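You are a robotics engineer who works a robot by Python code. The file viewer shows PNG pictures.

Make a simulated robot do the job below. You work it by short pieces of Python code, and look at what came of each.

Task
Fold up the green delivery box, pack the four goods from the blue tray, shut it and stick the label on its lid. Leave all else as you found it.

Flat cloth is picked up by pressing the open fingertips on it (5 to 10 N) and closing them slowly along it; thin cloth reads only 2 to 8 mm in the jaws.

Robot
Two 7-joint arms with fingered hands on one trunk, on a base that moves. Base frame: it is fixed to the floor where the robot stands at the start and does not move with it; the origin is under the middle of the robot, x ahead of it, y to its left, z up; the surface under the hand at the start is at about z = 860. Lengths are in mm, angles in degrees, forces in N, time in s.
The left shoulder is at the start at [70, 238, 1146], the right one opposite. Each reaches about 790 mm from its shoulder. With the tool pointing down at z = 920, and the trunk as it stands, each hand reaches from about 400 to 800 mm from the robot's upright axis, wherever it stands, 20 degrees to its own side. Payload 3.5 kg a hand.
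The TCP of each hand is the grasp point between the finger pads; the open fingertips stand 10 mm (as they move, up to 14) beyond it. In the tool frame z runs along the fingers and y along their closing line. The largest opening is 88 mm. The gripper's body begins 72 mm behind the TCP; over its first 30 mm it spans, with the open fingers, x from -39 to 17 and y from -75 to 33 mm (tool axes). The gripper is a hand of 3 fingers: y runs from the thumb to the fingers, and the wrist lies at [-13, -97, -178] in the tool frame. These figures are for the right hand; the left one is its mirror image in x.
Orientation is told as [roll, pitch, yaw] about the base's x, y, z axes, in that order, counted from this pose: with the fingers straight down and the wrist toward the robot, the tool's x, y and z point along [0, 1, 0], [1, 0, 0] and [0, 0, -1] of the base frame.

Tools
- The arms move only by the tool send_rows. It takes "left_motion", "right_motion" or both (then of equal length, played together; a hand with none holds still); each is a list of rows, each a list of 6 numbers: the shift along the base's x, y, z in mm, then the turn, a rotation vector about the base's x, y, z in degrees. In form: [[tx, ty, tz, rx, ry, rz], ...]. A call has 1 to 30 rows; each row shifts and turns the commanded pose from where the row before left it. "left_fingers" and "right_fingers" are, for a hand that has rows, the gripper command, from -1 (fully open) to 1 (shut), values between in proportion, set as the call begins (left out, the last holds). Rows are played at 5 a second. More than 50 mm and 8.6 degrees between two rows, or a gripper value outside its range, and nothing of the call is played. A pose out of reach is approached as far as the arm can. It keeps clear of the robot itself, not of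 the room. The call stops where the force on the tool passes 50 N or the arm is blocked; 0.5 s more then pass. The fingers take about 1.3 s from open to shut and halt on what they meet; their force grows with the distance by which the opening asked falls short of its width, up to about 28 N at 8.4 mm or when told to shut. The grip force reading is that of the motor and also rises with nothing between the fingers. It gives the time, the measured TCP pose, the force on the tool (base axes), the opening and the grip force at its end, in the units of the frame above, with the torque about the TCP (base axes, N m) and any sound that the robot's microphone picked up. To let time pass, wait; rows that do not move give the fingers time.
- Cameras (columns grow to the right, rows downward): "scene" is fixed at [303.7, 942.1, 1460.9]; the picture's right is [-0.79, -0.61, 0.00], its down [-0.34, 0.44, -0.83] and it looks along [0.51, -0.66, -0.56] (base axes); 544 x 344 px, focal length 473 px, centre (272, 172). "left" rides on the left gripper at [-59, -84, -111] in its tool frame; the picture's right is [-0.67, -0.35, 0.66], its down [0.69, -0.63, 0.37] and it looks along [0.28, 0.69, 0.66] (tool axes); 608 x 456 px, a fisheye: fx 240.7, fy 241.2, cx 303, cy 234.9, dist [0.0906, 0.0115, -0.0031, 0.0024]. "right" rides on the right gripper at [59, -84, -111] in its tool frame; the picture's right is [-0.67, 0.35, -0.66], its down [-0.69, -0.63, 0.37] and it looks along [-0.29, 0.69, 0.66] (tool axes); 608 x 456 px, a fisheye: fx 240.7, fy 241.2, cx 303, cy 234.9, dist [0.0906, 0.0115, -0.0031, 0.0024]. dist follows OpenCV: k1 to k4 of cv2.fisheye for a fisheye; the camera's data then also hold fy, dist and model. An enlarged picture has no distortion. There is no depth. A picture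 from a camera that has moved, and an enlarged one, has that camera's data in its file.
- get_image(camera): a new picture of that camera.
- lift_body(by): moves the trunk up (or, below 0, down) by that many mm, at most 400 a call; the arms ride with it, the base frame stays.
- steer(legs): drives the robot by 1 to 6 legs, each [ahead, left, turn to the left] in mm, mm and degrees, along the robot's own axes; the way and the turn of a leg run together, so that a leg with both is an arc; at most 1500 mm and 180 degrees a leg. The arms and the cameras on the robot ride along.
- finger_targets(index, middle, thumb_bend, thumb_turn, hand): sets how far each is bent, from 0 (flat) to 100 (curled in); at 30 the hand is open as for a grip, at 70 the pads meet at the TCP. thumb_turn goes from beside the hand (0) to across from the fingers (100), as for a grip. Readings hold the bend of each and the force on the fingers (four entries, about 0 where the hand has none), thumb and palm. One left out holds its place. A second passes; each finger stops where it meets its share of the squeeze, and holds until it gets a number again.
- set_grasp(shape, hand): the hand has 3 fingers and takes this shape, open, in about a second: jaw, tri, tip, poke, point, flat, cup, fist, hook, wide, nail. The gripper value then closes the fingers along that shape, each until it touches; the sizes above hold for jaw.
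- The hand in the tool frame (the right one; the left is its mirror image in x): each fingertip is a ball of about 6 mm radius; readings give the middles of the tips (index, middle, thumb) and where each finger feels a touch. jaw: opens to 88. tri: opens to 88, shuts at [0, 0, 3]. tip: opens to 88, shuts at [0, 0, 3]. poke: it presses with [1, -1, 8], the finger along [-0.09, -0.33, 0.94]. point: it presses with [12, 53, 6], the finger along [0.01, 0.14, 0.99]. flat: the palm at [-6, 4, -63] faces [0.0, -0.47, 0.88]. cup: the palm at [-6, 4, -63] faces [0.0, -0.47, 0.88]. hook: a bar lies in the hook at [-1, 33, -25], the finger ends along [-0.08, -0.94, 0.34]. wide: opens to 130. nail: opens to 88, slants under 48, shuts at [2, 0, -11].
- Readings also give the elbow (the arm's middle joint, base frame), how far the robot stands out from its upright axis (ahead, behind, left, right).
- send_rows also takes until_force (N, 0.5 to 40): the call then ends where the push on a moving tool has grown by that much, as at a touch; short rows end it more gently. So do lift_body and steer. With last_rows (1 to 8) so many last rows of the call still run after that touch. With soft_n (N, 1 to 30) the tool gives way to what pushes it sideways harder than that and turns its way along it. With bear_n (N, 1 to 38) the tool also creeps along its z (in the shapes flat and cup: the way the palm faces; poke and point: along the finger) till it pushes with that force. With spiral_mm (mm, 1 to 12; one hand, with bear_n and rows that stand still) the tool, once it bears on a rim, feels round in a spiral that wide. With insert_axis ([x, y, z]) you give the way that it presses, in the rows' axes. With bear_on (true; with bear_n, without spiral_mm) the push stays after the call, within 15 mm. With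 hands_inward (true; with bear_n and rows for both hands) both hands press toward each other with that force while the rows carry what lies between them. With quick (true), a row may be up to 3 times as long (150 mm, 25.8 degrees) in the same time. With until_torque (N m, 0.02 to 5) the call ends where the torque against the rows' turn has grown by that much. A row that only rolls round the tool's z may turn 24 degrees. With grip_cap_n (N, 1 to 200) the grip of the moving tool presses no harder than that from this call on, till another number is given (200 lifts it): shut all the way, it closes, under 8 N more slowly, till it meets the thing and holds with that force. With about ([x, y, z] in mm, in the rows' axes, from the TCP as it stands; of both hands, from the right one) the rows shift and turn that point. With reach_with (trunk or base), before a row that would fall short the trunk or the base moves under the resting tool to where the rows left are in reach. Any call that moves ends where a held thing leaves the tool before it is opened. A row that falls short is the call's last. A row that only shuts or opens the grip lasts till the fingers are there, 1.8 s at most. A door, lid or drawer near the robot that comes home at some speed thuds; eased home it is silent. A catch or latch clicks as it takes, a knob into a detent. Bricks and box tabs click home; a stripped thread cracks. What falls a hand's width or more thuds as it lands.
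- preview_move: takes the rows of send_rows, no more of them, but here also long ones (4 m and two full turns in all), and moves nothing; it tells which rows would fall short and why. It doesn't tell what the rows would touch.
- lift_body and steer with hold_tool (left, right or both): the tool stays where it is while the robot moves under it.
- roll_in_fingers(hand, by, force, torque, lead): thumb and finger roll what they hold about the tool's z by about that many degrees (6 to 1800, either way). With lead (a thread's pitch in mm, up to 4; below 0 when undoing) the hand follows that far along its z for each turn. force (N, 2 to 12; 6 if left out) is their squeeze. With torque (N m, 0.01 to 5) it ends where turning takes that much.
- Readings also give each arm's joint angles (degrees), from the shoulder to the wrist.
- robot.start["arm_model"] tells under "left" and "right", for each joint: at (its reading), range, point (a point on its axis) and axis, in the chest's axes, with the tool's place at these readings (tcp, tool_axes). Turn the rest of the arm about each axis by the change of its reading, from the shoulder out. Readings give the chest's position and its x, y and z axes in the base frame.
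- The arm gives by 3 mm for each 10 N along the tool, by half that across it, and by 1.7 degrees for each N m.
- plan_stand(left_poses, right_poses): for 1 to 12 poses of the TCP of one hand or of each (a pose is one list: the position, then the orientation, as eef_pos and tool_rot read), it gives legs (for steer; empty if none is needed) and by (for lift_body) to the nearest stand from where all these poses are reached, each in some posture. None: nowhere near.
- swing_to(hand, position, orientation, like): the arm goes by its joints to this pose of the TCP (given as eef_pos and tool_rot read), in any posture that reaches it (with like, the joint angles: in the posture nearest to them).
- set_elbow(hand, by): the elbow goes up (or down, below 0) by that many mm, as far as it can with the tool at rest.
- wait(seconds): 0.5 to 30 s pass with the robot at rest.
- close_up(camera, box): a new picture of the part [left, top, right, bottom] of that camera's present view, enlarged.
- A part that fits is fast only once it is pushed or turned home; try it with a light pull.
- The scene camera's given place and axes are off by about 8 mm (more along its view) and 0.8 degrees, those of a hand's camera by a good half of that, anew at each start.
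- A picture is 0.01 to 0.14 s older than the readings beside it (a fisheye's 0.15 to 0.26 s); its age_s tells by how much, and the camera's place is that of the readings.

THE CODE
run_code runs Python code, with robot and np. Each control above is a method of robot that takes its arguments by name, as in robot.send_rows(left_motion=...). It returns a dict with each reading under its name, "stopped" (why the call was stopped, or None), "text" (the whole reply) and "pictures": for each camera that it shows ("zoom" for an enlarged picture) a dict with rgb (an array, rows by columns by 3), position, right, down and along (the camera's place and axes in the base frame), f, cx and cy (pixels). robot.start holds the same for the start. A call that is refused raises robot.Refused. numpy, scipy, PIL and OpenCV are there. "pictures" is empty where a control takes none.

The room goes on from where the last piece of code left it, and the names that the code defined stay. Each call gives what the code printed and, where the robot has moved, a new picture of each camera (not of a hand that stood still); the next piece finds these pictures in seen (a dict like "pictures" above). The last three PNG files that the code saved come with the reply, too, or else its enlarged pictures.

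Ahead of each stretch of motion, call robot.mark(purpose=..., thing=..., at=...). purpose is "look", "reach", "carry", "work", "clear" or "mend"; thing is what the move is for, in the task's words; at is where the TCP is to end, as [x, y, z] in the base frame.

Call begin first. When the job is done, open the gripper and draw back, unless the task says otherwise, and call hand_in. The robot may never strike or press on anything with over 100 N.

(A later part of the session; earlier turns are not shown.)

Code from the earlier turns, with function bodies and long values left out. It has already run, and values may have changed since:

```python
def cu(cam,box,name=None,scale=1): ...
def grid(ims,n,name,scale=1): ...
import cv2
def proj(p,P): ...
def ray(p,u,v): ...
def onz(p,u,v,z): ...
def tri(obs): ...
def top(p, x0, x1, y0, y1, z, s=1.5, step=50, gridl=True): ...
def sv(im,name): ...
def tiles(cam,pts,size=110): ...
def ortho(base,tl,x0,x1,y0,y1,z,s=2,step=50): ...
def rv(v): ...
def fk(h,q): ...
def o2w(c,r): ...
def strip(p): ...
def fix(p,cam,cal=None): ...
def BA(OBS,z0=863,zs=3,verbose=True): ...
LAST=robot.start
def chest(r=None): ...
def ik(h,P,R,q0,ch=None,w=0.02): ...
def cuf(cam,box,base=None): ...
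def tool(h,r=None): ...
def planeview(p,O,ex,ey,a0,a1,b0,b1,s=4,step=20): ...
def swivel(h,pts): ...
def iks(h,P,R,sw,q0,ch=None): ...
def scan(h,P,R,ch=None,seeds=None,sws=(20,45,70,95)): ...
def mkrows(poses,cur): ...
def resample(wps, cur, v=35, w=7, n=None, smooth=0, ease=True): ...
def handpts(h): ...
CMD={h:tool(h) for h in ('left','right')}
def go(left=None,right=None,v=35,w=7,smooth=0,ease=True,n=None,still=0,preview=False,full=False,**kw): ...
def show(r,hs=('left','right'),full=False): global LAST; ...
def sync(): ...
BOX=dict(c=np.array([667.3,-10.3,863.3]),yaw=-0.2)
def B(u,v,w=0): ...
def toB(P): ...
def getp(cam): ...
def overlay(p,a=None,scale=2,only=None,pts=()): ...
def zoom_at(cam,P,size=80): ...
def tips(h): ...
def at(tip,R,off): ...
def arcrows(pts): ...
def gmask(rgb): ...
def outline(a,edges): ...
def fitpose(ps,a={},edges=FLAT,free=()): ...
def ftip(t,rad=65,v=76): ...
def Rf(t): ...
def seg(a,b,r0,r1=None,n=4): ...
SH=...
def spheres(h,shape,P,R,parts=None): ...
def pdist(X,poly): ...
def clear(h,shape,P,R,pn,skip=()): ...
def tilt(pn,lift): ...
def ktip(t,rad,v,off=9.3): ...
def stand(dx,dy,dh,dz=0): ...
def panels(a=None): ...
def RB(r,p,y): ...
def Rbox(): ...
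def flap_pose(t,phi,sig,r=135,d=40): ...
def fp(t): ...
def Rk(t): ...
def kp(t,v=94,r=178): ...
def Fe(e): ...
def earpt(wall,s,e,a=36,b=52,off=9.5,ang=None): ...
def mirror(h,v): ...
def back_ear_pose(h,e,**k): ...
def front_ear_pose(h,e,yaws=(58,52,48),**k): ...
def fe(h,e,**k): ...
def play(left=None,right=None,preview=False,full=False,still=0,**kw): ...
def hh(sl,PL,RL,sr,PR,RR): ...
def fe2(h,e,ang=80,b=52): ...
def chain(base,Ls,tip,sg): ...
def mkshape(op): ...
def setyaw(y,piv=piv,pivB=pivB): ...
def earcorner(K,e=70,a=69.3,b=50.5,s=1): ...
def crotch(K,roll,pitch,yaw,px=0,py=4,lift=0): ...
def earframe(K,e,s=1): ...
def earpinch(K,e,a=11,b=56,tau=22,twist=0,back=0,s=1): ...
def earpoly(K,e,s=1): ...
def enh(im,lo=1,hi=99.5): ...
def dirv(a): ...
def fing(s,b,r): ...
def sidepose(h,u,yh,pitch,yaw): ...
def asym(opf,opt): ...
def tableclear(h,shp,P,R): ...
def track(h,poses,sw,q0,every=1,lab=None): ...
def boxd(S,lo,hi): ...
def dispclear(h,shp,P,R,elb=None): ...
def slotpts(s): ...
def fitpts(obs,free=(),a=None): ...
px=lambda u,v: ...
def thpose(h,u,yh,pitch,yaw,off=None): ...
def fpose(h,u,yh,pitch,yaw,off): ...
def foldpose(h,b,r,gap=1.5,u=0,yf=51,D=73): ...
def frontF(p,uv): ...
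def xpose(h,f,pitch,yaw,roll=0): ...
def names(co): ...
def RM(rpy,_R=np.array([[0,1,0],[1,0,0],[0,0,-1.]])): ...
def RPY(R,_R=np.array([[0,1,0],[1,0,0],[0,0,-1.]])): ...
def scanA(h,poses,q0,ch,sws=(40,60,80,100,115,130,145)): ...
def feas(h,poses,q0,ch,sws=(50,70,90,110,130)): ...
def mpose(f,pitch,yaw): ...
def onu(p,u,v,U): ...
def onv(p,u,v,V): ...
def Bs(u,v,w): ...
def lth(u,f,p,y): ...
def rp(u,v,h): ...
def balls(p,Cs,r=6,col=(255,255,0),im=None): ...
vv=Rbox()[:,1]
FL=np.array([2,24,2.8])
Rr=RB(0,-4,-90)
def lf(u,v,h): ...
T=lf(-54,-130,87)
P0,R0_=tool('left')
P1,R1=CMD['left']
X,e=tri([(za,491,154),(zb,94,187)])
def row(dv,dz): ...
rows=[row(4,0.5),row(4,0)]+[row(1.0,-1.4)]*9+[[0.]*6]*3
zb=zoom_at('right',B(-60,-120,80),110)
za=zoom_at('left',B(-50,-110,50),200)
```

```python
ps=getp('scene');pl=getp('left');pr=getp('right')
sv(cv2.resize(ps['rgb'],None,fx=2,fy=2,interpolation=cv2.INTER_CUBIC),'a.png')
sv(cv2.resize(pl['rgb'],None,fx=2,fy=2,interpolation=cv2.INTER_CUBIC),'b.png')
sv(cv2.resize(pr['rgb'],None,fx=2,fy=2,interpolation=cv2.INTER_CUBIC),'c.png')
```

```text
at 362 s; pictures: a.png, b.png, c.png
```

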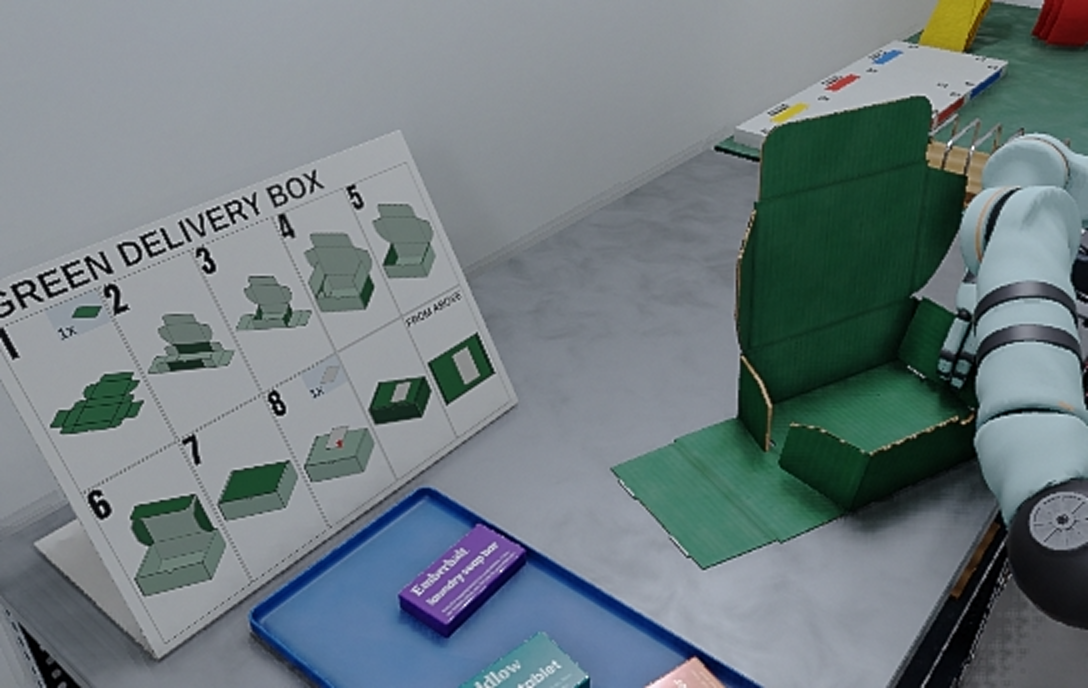

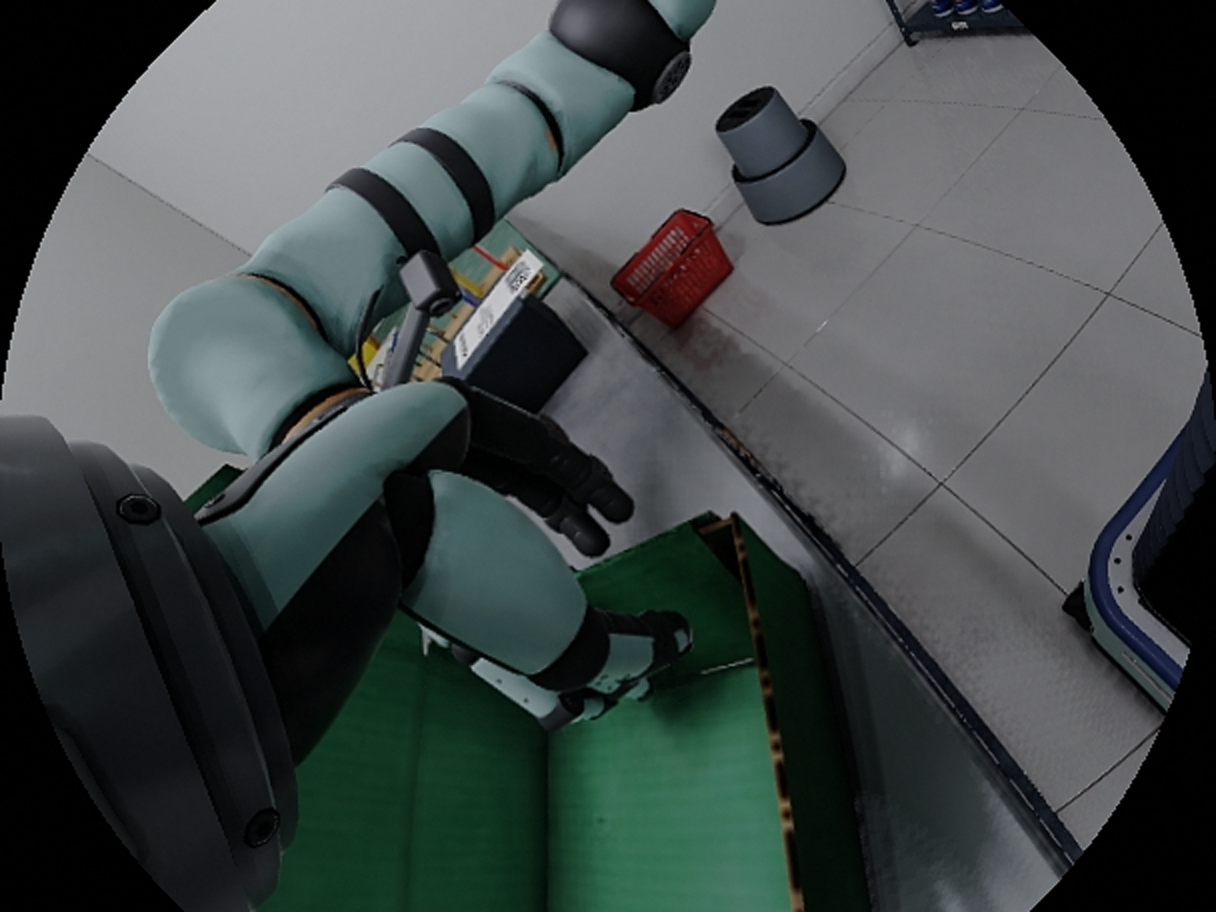

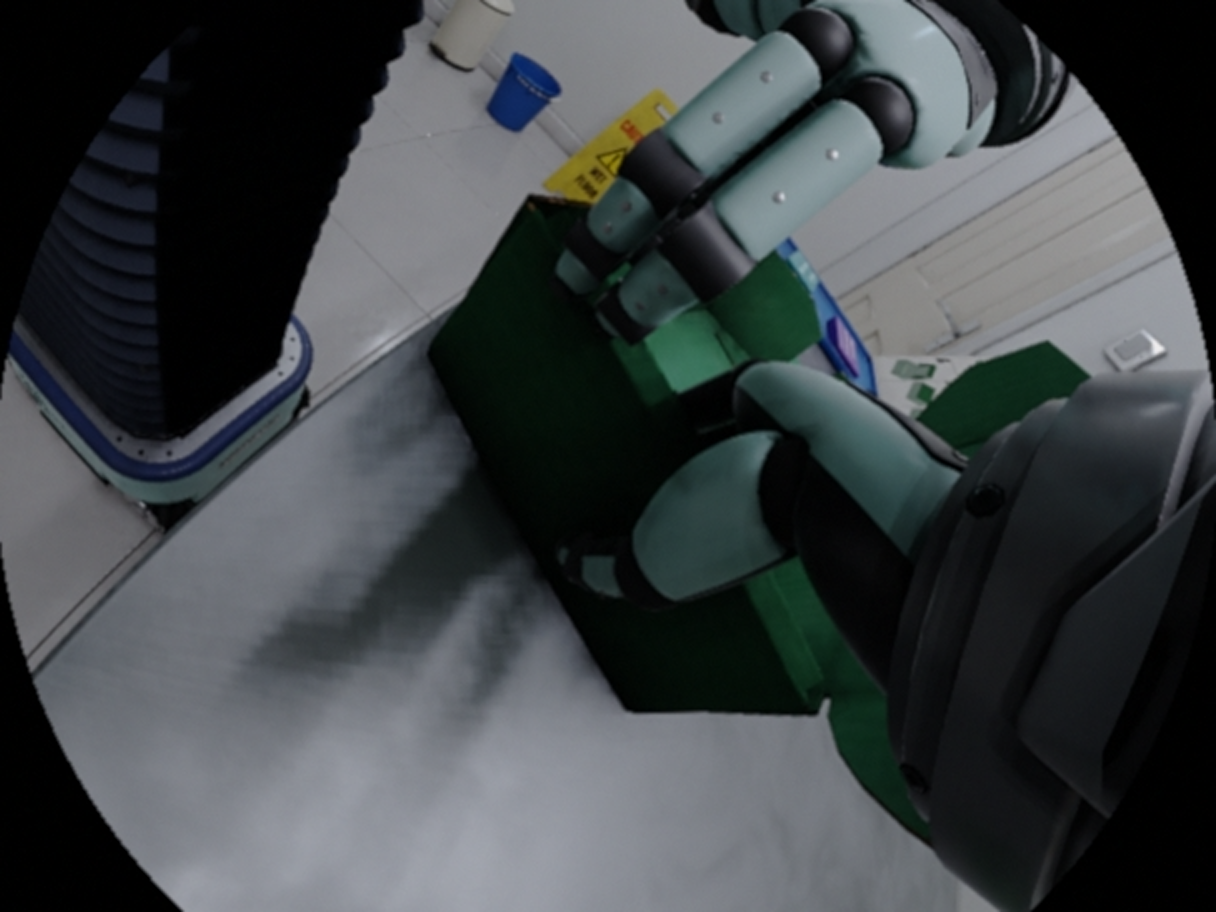

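```python
BOX['yaw']=-24;BOX['c'][:2]=[510,130]
obs=[(pr,lambda a:B(-80.5,-124,-2),px(430,352)),(pr,lambda a:B(80.5,-124,-2),px(627,711)),
     (ps,lambda a:B(73.3,278.7,0),px(612,468)),(ps,lambda a:B(-73.3,278.7,0),px(702,568)),(ps,lambda a:B(-79.7,198,0),px(783,541)),(ps,lambda a:B(79.7,198,0),px(675,440))]
fitpts(obs)
print([toB(t).round(1) for t in tips('right')],toB(tool('right')[0]),[toB(t).round(1) for t in tips('left')])
za=zoom_at('left',B(-76,-120,78),40);zb=zoom_at('right',B(-76,-120,78),40);zc=zoom_at('right',B(76,-120,78),50)
sv(enh(za['rgb']),'a.png');sv(enh(zb['rgb']),'b.png');sv(enh(zc['rgb']),'c.png')
```

```text
pose [500.84, 132.35, -23.08] res [-2.8, -0.3, 0.1, 0.8, -1.4, 0.7, -0.3, 1.0, -1.5, 0.5, -0.4, 0.2]
[array([-10.5, -92.9,  24.4]), array([  6.7, -97.8,  26.7]), array([   7.2, -129.4,   30.8])] [   8.6 -127.9   30.2] [array([ -53.5, -136.1,   81.5]), array([ -43.7, -122.2,   85. ]), array([-65.2, -89.7,  79.8])]
at 362 s; pictures: a.png, b.png, c.png
```

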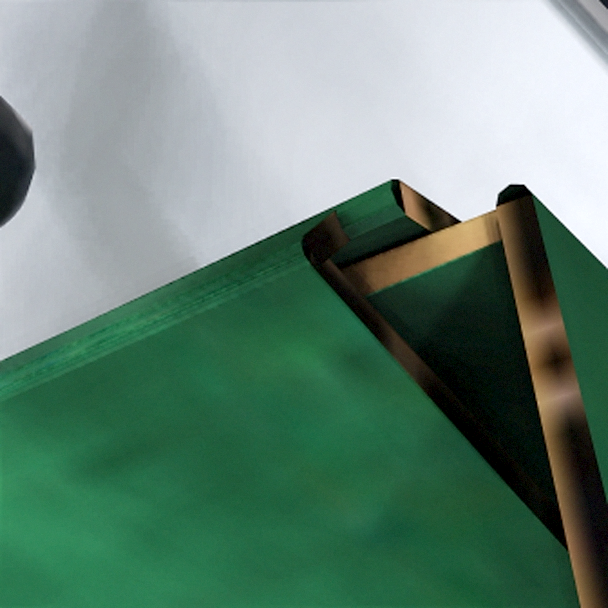

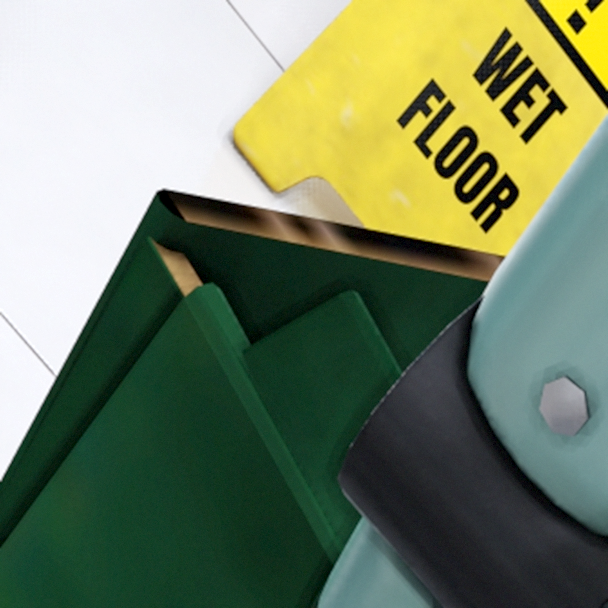

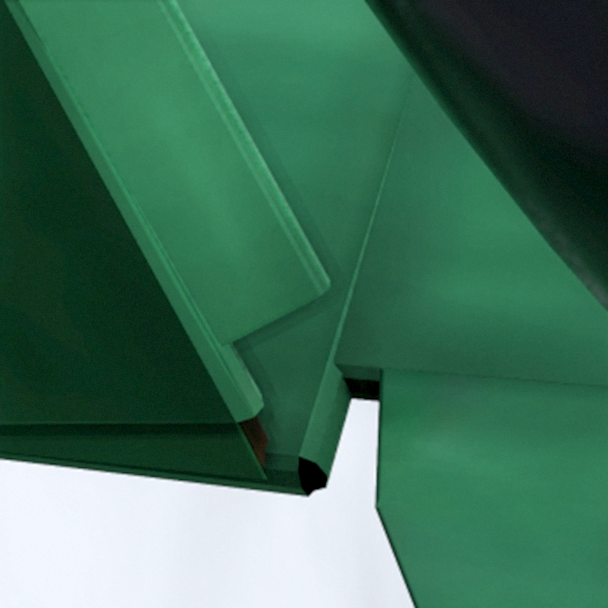

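```python
def ang(p,a,b,U):
    A_=onu(p,*a,U);B_=onu(p,*b,U);d=B_-A_;return A_.round(1),B_.round(1),round(np.hypot(d[1],d[2]),1),round(np.degrees(np.arctan2(d[1],d[2])),1)
print('strip front',ang(zb,(243,352),(340,293),-76))
print('strip back',ang(zc,(222,345),(320,293),76))
print('outer front edge',ang(zb,(0,547),(186,297),-79.7))
print('outer back edge',ang(zc,(0,423),(240,422),79.7))
print('inner front edge (left cam)',ang(za,(565,552),(310,262),-76))
X,e=tri([(za,305,243),(zb,356,292)]);print('ridge',toB(X).round(1),e)
X,e=tri([(za,395,181),(zb,200,287)]);print('H1',toB(X).round(1),e)
X,e=tri([(za,515,186),(zb,161,191)]);print('F top',toB(X).round(1),e)
print(LAST['text'])
```

```text
strip front (array([ -76. , -122.8,   74.8]), array([ -76. , -119. ,   79.7]), np.float64(6.3), np.float64(38.0))
strip back (array([  76. , -124.9,   75.6]), array([  76. , -120.9,   80.4]), np.float64(6.2), np.float64(40.0))
outer front edge (array([ -79.7, -124.9,   53.9]), array([ -79.7, -124.5,   74.4]), np.float64(20.5), np.float64(1.3))
outer back edge (array([  79.7, -126.5,   59.9]), array([  79.7, -126.5,   75.2]), np.float64(15.2), np.float64(0.1))
inner front edge (left cam) (array([ -76. , -112. ,   48.4]), array([ -76. , -123.6,   76. ]), np.float64(29.9), np.float64(-22.8))
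ridge [ -76.7 -120.8   80.8] [2.177922936185644, 2.1779229361857]
H1 [ -81.  -125.7   75.5] [2.0771680372249386, 2.0771680372249373]
F top [ -88.5 -122.5   74.3] [1.9187546490135827, 1.9187546490136655]
clock: 361.2
left_eef_pos: [404.5, 50.6, 947.2]
left_tool_rot: [0.1, -5.8, -92.5]
left_ft_force: [0.0, -0.4, 0.7]
left_mean force: [2.28, -9.06, 23.36]
left_torque: [0.01, -0.01, 0.04]
left_gripper_width: 31.3
left_gripper_force: 0.0
left_shape: jaw
left_bend: [56.0, 66.0, 54.0, 100.0]
left_finger forces: [0.0, 1.4, 0.1, 0.0, 0.0, 0.0]
left_fingertips: [[-5.2, 22.4, 4.7], [8.8, 13.2, 0.3], [0.1, -25.1, 1.6]]
left_touch: [-, [11.9, 10.0, 6.9], -]
left_joint angles: [74.3, 5.9, -43.6, 74.8, 96.0, -85.1, -0.5]
left_elbow: [288.0, 405.7, 1034.2]
right_eef_pos: [458.6, 11.3, 893.5]
right_tool_rot: [0.2, 0.3, 88.7]
right_ft_force: [1.1, 0.7, -0.2]
right_mean force: [0.3, 0.78, -0.29]
right_torque: [0.01, -0.04, -0.03]
right_gripper_width: 35.6
right_gripper_force: 6.1
right_shape: jaw
right_bend: [39.0, 49.0, 73.0, 100.0]
right_finger forces: [0.0, 1.5, 0.0, 0.1, 0.0, 0.0]
right_fingertips: [[4.7, 39.6, 5.6], [-9.4, 28.7, 3.3], [1.8, -0.9, -0.6]]
right_touch: [-, [-8.3, 25.1, 3.7], -]
right_joint angles: [48.6, 49.7, -25.5, 87.4, -120.3, 102.9, 91.2]
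right_elbow: [209.5, -198.9, 1013.7]
left joints allow a turn about the tool's z of: [50.0, -110.0]
trunk travel left (down, up): [-223.0, 232.0]
robot x, y, heading: [-56.3, 229.1, 0.1]
stands out: [571.0, 261.0, 306.0, 506.0]
chest position: [-38.7, 228.1, 1145.1]
chest axes: [[0.9892, 0.0021, -0.1469], [-0.002, 1.0, 0.0008], [0.1469, -0.0005, 0.9892]]
stopped in row 14 (right hand): the held thing left the tool; the commanded pose is now the measured one
at 362 s; pictures: none, as the robot has not moved
```

```python
Rl=RM([0,0,-92])
WL=[(np.array([405,44,945.]),RM([0,-3,-92])),(np.array([406,30,925.]),Rl),(np.array([407,23,908.]),Rl),(np.array([407,23,898.]),Rl)]
path=resample(WL,CMD['left'],v=8,w=3,smooth=1)
print([hh('o50',P,R,'o30',*tool('right')) for P,R in path])
robot.mark(purpose='mend',thing='right double wall of the green delivery box',at=[407,23,898])
r=play(left=[CMD['left']]+path,left_fingers=1-2*50/88,full=True);show(r,('right',))
ps=getp('scene');pl=getp('left');pr=getp('right')
sv(cv2.resize(ps['rgb'],None,fx=2,fy=2,interpolation=cv2.INTER_CUBIC),'a.png')
sv(cv2.resize(pl['rgb'],None,fx=2,fy=2,interpolation=cv2.INTER_CUBIC),'b.png')
sv(cv2.resize(pr['rgb'],None,fx=2,fy=2,interpolation=cv2.INTER_CUBIC),'c.png')
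```

```text
[21, 19, 19, 18, 17, 17, 13, 12, 11]
t 364.9 stopped stopped in row 10 (right hand): the held thing left the tool; the commanded pose is now the measured one
  left [406.3, 23.0, 900.6] [-0.4, 0.4, -92.1] F [0.4, 1.0, 0.3] w 51.9 gf 0.1 ff [0.0, 0.0, 0.0, 0.0, 1.7, 0.0] touch [None, None, [-1.0, -27.8, 4.9]]
     q [78.0, -0.6, -49.3, 61.3, 93.9, -81.1, -4.5] elbow [283.0, 371.7, 1041.2] jaw bend [48.0, 47.0, 46.0, 100.0] tips [[-4.7, 29.7, 2.8], [9.1, 31.2, 2.7], [0.2, -32.3, 3.6]]
   base [-56.3, 228.9, 0.1] chest [-39.7, 226.1, 1144.1] [-222.0, 233.0]
t 364.9 stopped stopped in row 10 (right hand): the held thing left the tool; the commanded pose is now the measured one
  right [456.2, 11.3, 891.9] [0.2, 0.3, 88.7] F [-0.3, -1.4, 0.1] w 35.1 gf 3.8 ff [0.1, 0.0, 0.1, 0.1, 1.6, 0.1] touch [None, None, [-1.8, -0.7, 0.5]]
at 365 s; pictures: scene, left, a.png, b.png, c.png
```

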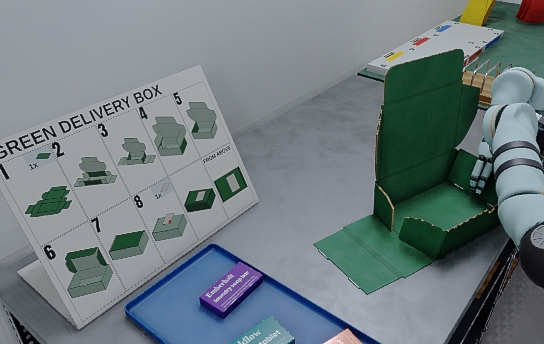

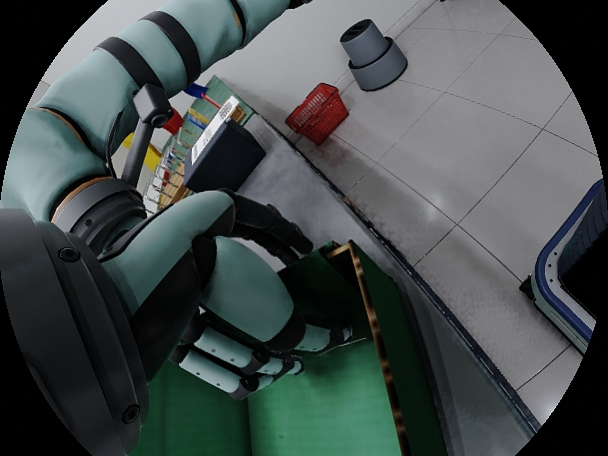

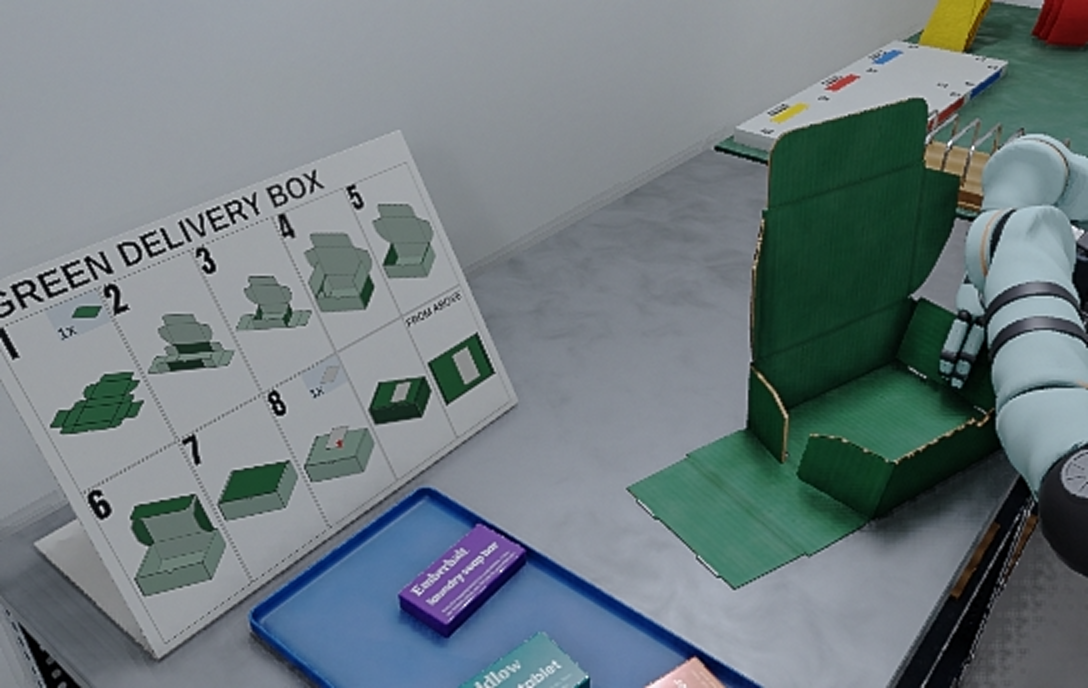

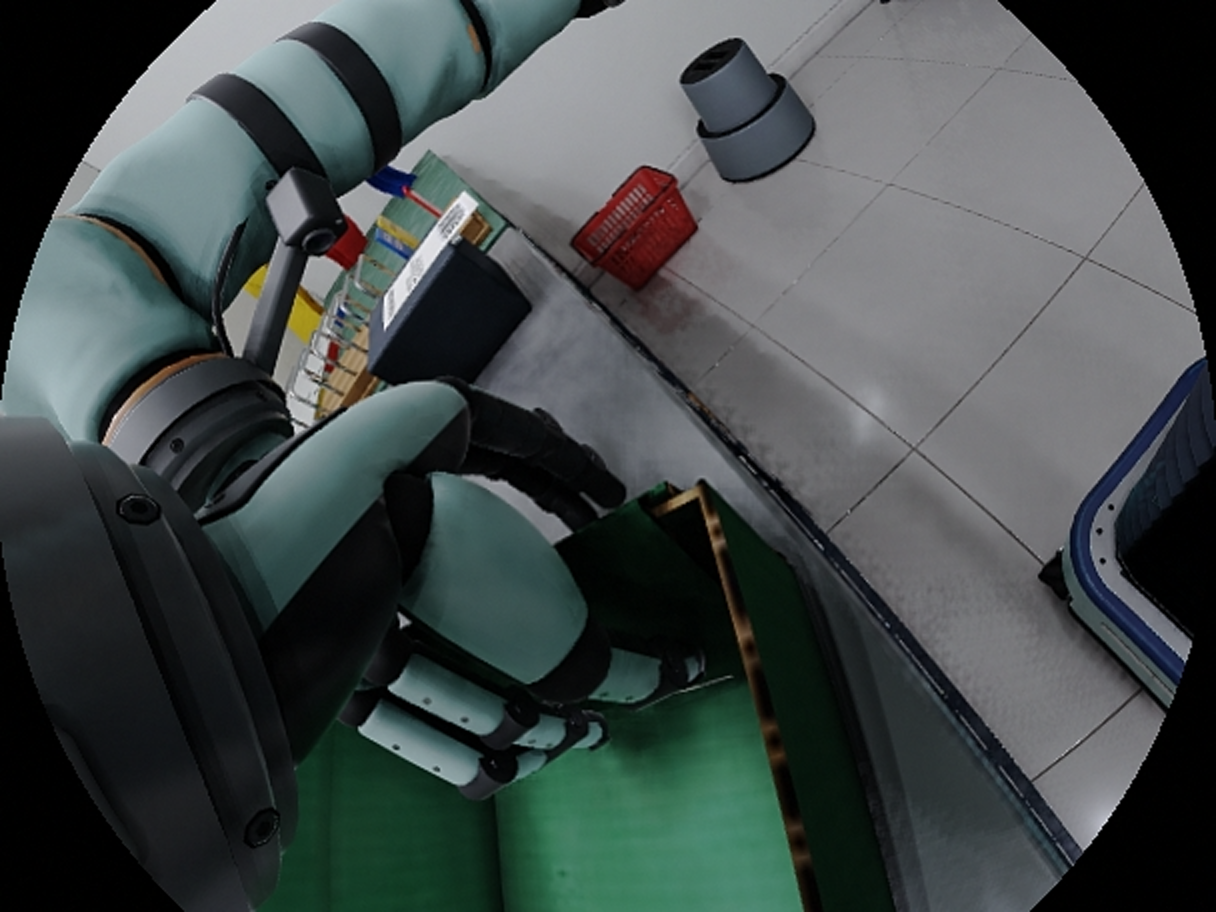

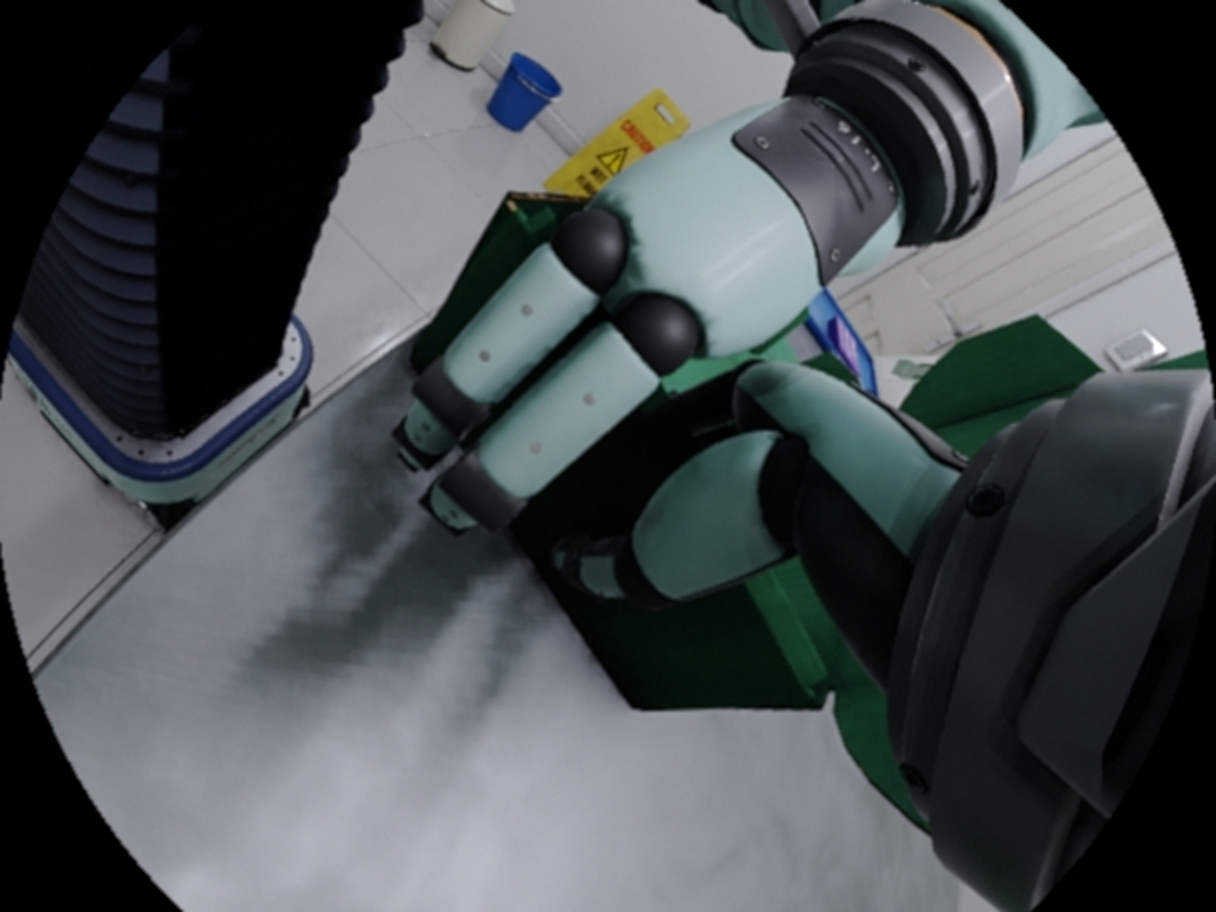

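```python
obs=[(pr,lambda a:B(-80.5,-124,-2),px(411,367)),(pr,lambda a:B(80.5,-124,-2),px(635,709)),
     (ps,lambda a:B(73.3,278.7,0),px(627,489)),(ps,lambda a:B(-73.3,278.7,0),px(735,588)),(ps,lambda a:B(-79.7,198,0),px(810,557)),(ps,lambda a:B(79.7,198,0),px(685,457))]
fitpts(obs)
print([toB(t).round(1) for t in tips('right')],toB(tool('right')[0]),[toB(t).round(1) for t in tips('left')])
za=zoom_at('left',B(-70,-112,45),130);zc=zoom_at('right',B(76,-120,78),50)
sv(enh(za['rgb']),'a.png');sv(enh(zc['rgb']),'c.png')
```

```text
pose [491.98, 133.36, -18.14] res [-0.8, -1.8, 2.0, 1.9, -0.8, 0.8, -0.2, 1.7, -0.7, -0.2, 0.8, -0.4]
[array([-12.6, -90. ,  24.7]), array([  4.7, -97. ,  25.1]), array([   6.2, -132.6,   27.9])] [   4.  -127.1   28.6] [array([ -43.4, -161.4,   34.3]), array([ -29.7, -159. ,   34.3]), array([ -55.8, -100.4,   33.9])]
at 365 s; pictures: a.png, c.png
```

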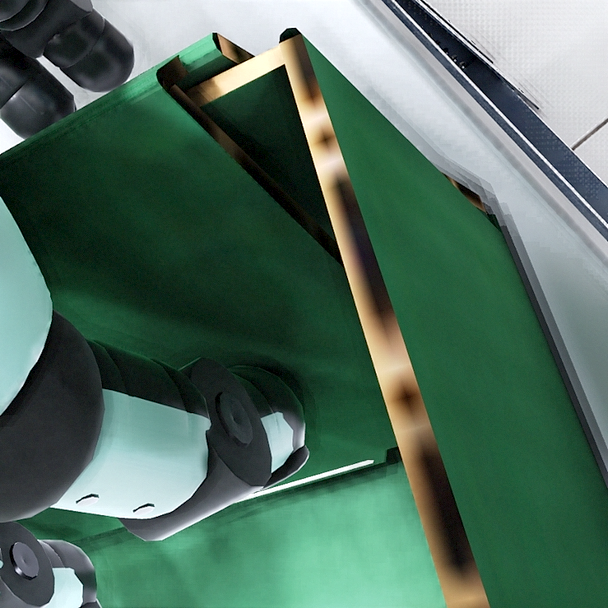

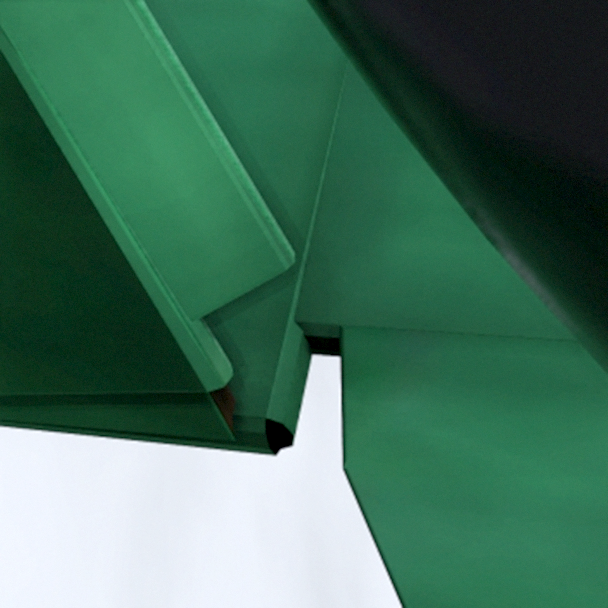

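```python
sync()
P,R=CMD['left']
r=play(left=[(P+[0,-1.5,-1],R),(P+[0,-3,-2],R),(P+[0,-4,-3],R)],still=3,left_fingers=1-2*26/88,full=True);show(r,('right',))
ps=getp('scene');pl=getp('left');pr=getp('right')
sv(cv2.resize(ps['rgb'],None,fx=2,fy=2,interpolation=cv2.INTER_CUBIC),'a.png')
sv(cv2.resize(pr['rgb'],None,fx=2,fy=2,interpolation=cv2.INTER_CUBIC),'c.png')
```

```text
t 365.9 stopped stopped in row 3 (right hand): the held thing left the tool; the commanded pose is now the measured one
  left [406.5, 19.5, 899.6] [-0.4, 0.3, -91.9] F [0.8, 0.3, 1.2] w 28.0 gf 26.3 ff [9.0, 0.1, 0.0, 0.0, 8.3, 0.1] touch [[-5.3, 11.4, 1.5], None, [-2.1, -5.3, 0.1]]
     q [78.2, -1.1, -49.3, 60.5, 93.7, -80.8, -4.9] elbow [284.6, 367.7, 1041.4] jaw bend [64.0, 61.0, 60.0, 100.0] tips [[-4.5, 15.4, 0.7], [9.4, 17.5, 1.8], [-1.7, -9.0, -1.1]]
   base [-56.3, 228.9, 0.1] chest [-39.6, 226.2, 1144.1] [-222.0, 232.0]
t 365.9 stopped stopped in row 3 (right hand): the held thing left the tool; the commanded pose is now the measured one
  right [457.6, 10.7, 892.2] [0.2, 0.3, 88.7] F [0.4, -0.8, -0.6] w 34.5 gf 4.2 ff [0.1, 0.0, 0.0, 0.0, 0.0, 0.0] touch None
at 366 s; pictures: scene, right, left, a.png, c.png
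```

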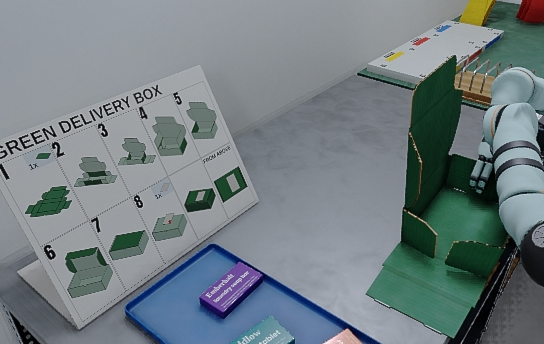

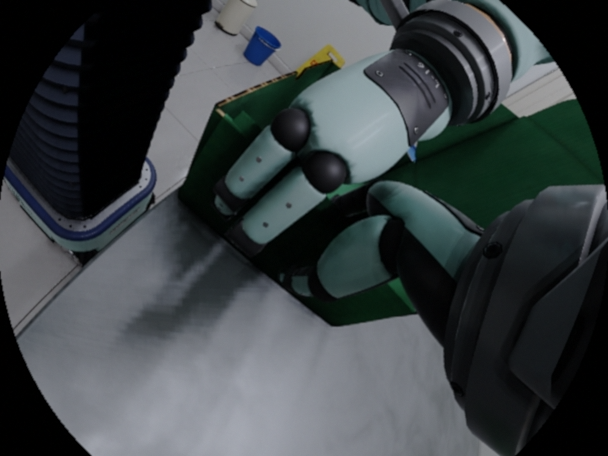

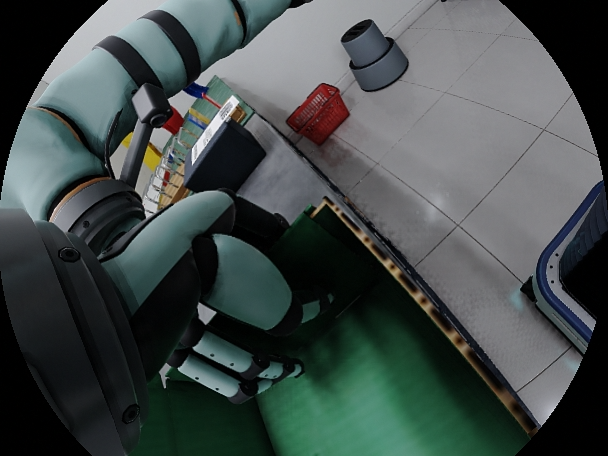

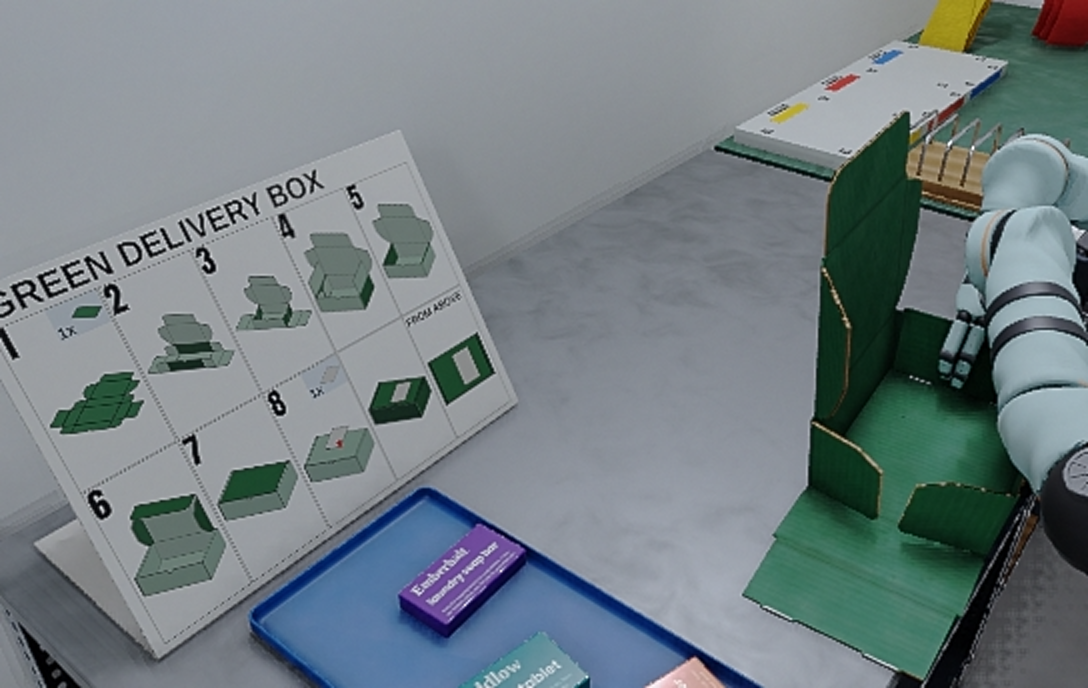

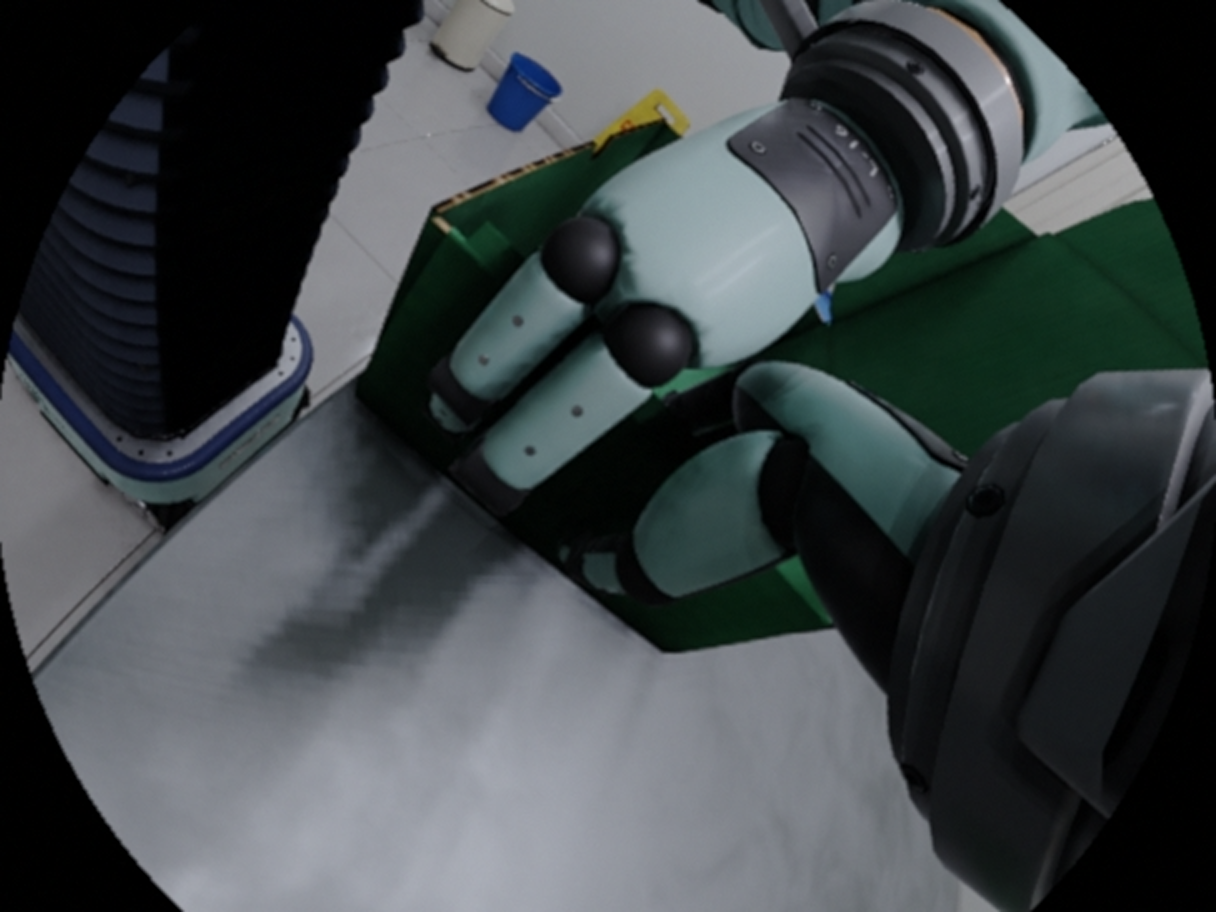

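```python
BOX['yaw']=6;BOX['c'][:2]=[445,140]
obs=[(pr,lambda a:B(-80.5,-124,-2),px(356,391)),(pr,lambda a:B(80.5,-124,-2),px(666,652)),
     (ps,lambda a:B(73.3,278.7,0),px(744,597)),(ps,lambda a:B(-73.3,278.7,0),px(922,679)),(ps,lambda a:B(-79.7,198,0),px(965,615)),(ps,lambda a:B(79.7,198,0),px(775,537))]
fitpts(obs)
print([toB(t).round(1) for t in tips('right')],toB(tool('right')[0]),[toB(t).round(1) for t in tips('left')])
za=zoom_at('left',B(-42,-110,5),70);zb=zoom_at('right',B(-76,-120,78),40);zc=zoom_at('scene',B(42,-110,10),40)
sv(enh(za['rgb']),'a.png');sv(enh(zb['rgb']),'b.png');sv(enh(zc['rgb']),'c.png')
```

```text
pose [444.96, 140.63, 3.52] res [-4.4, 3.2, -0.1, -0.6, -1.0, 0.4, 0.3, 2.8, -2.6, 1.7, -0.6, -0.2]
[array([  2.9, -89.8,  25. ]), array([  17.4, -102.1,   25.5]), array([   4.7, -134.2,   27.7])] [   4.6 -130.5   28.9] [array([ -51.8, -133.4,   35.6]), array([ -38.1, -136.8,   34.3]), array([ -46.7, -109.4,   37.5])]
at 367 s; pictures: a.png, b.png, c.png
```

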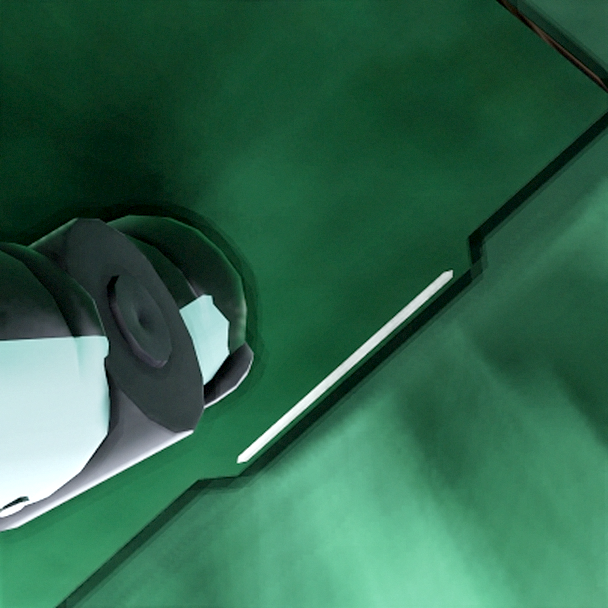

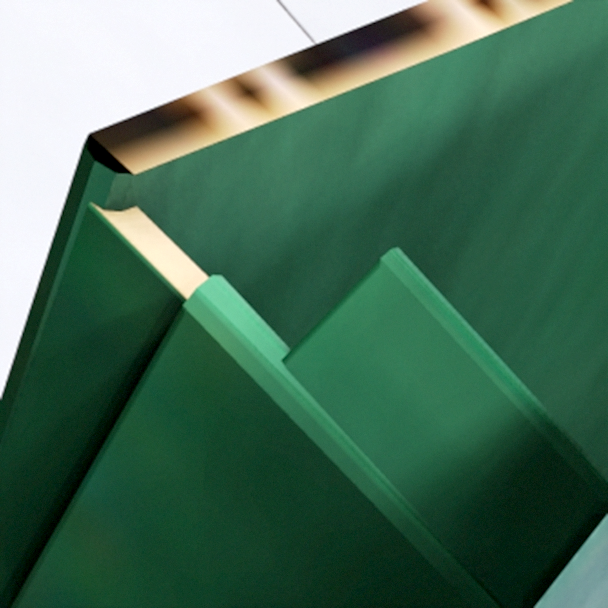

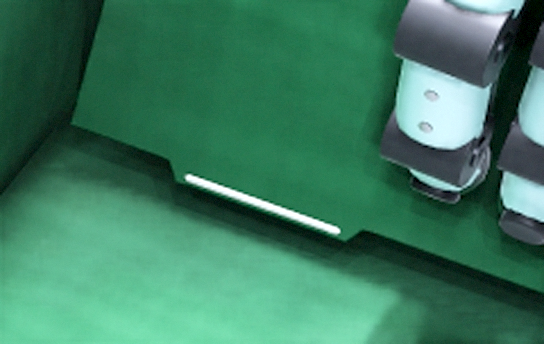

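```python
print('strip',ang(zb,(284,360),(380,260),-76),'outer',ang(zb,(20,600),(184,301),-79.7))
for h in (0,2,4): print(h,[toB(onz(za,u,v,863.3+h)).round(1) for u,v in ((240,462),(452,272))],[toB(onz(zc,u,v,863.3+h)).round(1) for u,v in ((187,177),(339,231))])
PALM=np.array([-6,5,-62.5])
A=dict(F=84,K=83,L=0,eFL=72,eFR=90,eKL=72,eKR=90,sR=90,iR=170,fL=38);pn=panels(A)
for pit in (10,15,20):
  for sh in ('o88','o110','o130'):
    P,R=at(B(24,-119,77),RB(0,pit,90),PALM)
    print(pit,sh,toB(P).round(),clear('right',sh,P,R,pn),hh('o20',*tool('left'),sh,P,R),feas('right',[(P,R)],np.array(LAST['right_joint angles']),chest()))
for k,v in SH['o88'].items(): print(k,np.round(v,0)[::2].tolist())
```

```text
strip (array([ -76. , -120.5,   75.6]), array([ -76. , -115.6,   79.5]), np.float64(6.3), np.float64(51.5)) outer (array([ -79.7, -123.3,   56. ]), array([ -79.7, -123.7,   76.5]), np.float64(20.5), np.float64(-1.2))
0 [array([ -27.2, -104.6,    0. ]), array([ -52.7, -103.4,    0. ])] [array([  55.2, -116.3,    0. ]), array([  30.6, -115.3,    0. ])]
2 [array([ -28. , -103.7,    2. ]), array([ -53.3, -102.5,    2. ])] [array([  54.7, -113.2,    2. ]), array([  30.2, -112.2,    2. ])]
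4 [array([ -28.9, -102.7,    4. ]), array([ -53.8, -101.5,    4. ])] [array([  54.2, -110.1,    4. ]), array([  29.8, -109.1,    4. ])]
10 o88 [  18. -135.   16.] {'idx': ('base', -2), 'mid': ('base', -2), 'th': ('sR', 15), 'palm': ('iR', -2), 'body': ('fR', 29)} 25 [61]
10 o110 [  18. -135.   16.] {'idx': ('base', 1), 'mid': ('base', 1), 'th': ('sR', 17), 'palm': ('iR', -2), 'body': ('fR', 29)} 25 [61]
10 o130 [  18. -135.   16.] {'idx': ('base', 6), 'mid': ('base', 6), 'th': ('sR', 18), 'palm': ('iR', -2), 'body': ('fR', 29)} 25 [61]
15 o88 [  18. -140.   18.] {'idx': ('base', -4), 'mid': ('base', -4), 'th': ('sR', 16), 'palm': ('iR', -2), 'body': ('fR', 29)} 24 [61]
15 o110 [  18. -140.   18.] {'idx': ('base', -2), 'mid': ('base', -2), 'th': ('sR', 17), 'palm': ('iR', -2), 'body': ('fR', 29)} 24 [61]
15 o130 [  18. -140.   18.] {'idx': ('base', 2), 'mid': ('base', 2), 'th': ('sR', 18), 'palm': ('iR', -2), 'body': ('fR', 29)} 24 [61]
20 o88 [  18. -145.   20.] {'idx': ('base', -7), 'mid': ('base', -7), 'th': ('sR', 16), 'palm': ('iR', -3), 'body': ('fR', 30)} 24 [57]
20 o110 [  18. -145.   20.] {'idx': ('base', -6), 'mid': ('base', -6), 'th': ('sR', 17), 'palm': ('iR', -3), 'body': ('fR', 30)} 24 [57]
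20 o130 [  18. -145.   20.] {'idx': ('base', -2), 'mid': ('base', -2), 'th': ('sR', 18), 'palm': ('iR', -3), 'body': ('fR', 30)} 24 [57]
idx [[8.0, 24.0, -66.0, 8.0], [8.0, 29.0, -57.0, 8.0], [8.0, 34.0, -48.0, 8.0], [7.0, 39.0, -38.0, 8.0], [7.0, 44.0, -29.0, 8.0], [6.0, 47.0, -20.0, 7.0], [6.0, 50.0, -10.0, 7.0], [5.0, 50.0, -2.0, 6.0]]
mid [[-12.0, 25.0, -68.0, 8.0], [-12.0, 31.0, -59.0, 8.0], [-12.0, 36.0, -49.0, 8.0], [-11.0, 42.0, -40.0, 8.0], [-11.0, 48.0, -30.0, 8.0], [-10.0, 50.0, -20.0, 7.0], [-10.0, 52.0, -10.0, 7.0], [-9.0, 51.0, -2.0, 6.0]]
th [[0.0, -26.0, -74.0, 12.0], [0.0, -30.0, -64.0, 15.0], [0.0, -34.0, -54.0, 15.0], [0.0, -38.0, -44.0, 11.0], [0.0, -42.0, -33.0, 9.0], [0.0, -45.0, -22.0, 8.0], [0.0, -48.0, -11.0, 7.0], [0.0, -49.0, -2.0, 6.0]]
palm [[-14.0, -30.0, -84.0, 10.0], [-14.0, -18.0, -78.0, 10.0], [-14.0, -6.0, -74.0, 10.0], [-14.0, 6.0, -71.0, 10.0], [-14.0, 18.0, -70.0, 10.0], [-7.0, -24.0, -81.0, 10.0], [-7.0, -12.0, -76.0, 10.0], [-7.0, 0.0, -72.0, 10.0], [-7.0, 12.0, -71.0, 10.0], [0.0, -30.0, -84.0, 10.0], [0.0, -18.0, -78.0, 10.0], [0.0, -6.0, -74.0, 10.0], [0.0, 6.0, -71.0, 10.0], [0.0, 18.0, -70.0, 10.0], [7.0, -24.0, -81.0, 10.0], [7.0, -12.0, -76.0, 10.0], [7.0, 0.0, -72.0, 10.0], [7.0, 12.0, -71.0, 10.0]]
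at 367 s; pictures: none, as the robot has not moved
```

```python
sync()
robot.mark(purpose='work',thing='right inner wall of the green delivery box',at=[float(v) for v in tool('left')[0]])
r=show(robot.set_grasp(shape='wide',hand='right'),('right',),True)
r=show(robot.send_rows(left_motion=[[0,-1,-1,0,0,0],[0,-1,-1,0,0,0]]+[[0]*6]*3,left_fingers=1),('left',),True);sync()
ps=getp('scene');pl=getp('left');pr=getp('right')
za=zoom_at('left',B(-42,-110,5),70);zb=zoom_at('right',B(-76,-120,78),40)
sv(enh(za['rgb']),'a.png');sv(enh(zb['rgb']),'b.png');sv(overlay(ps,A),'c.png')
```

```text
t 367.9 stopped None
  right [457.4, 10.5, 892.1] [0.2, 0.3, 88.7] F [-0.6, 0.7, 1.0] w 125.5 gf 0.2 ff [0.0, 0.1, 0.0, 0.0, 0.0, 0.0] touch None
     q [48.6, 49.6, -25.5, 87.5, -120.3, 102.8, 91.4] elbow [209.5, -198.9, 1013.7] wide bend [15.0, 19.0, 0.0, 100.0] tips [[5.2, 68.1, -10.4], [-9.2, 66.3, -7.6], [-1.2, -67.1, -8.5]]
   base [-56.3, 228.9, 0.1] chest [-39.8, 226.3, 1144.1] [-222.0, 232.0]
t 369.4 stopped None
  left [406.7, 17.3, 896.5] [-0.5, 0.4, -92.0] F [1.5, -0.1, -0.9] w 12.7 gf 27.7 ff [14.4, 7.2, 0.1, 0.0, 20.9, 0.0] touch [[-1.7, 6.2, 1.5], [7.4, 7.0, 1.9], [2.1, -6.5, 0.6]]
     q [79.4, -0.7, -51.6, 59.7, 95.1, -78.5, -5.5] elbow [283.8, 363.3, 1047.8] jaw bend [70.0, 67.0, 64.0, 100.0] tips [[-2.8, 8.8, 0.6], [7.7, 11.4, 2.0], [3.4, -9.4, 0.7]]
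   base [-56.3, 228.9, 0.1] chest [-39.6, 226.1, 1144.0] [-222.0, 232.0]
at 369 s; pictures: scene, right, left, a.png, b.png, c.png
```

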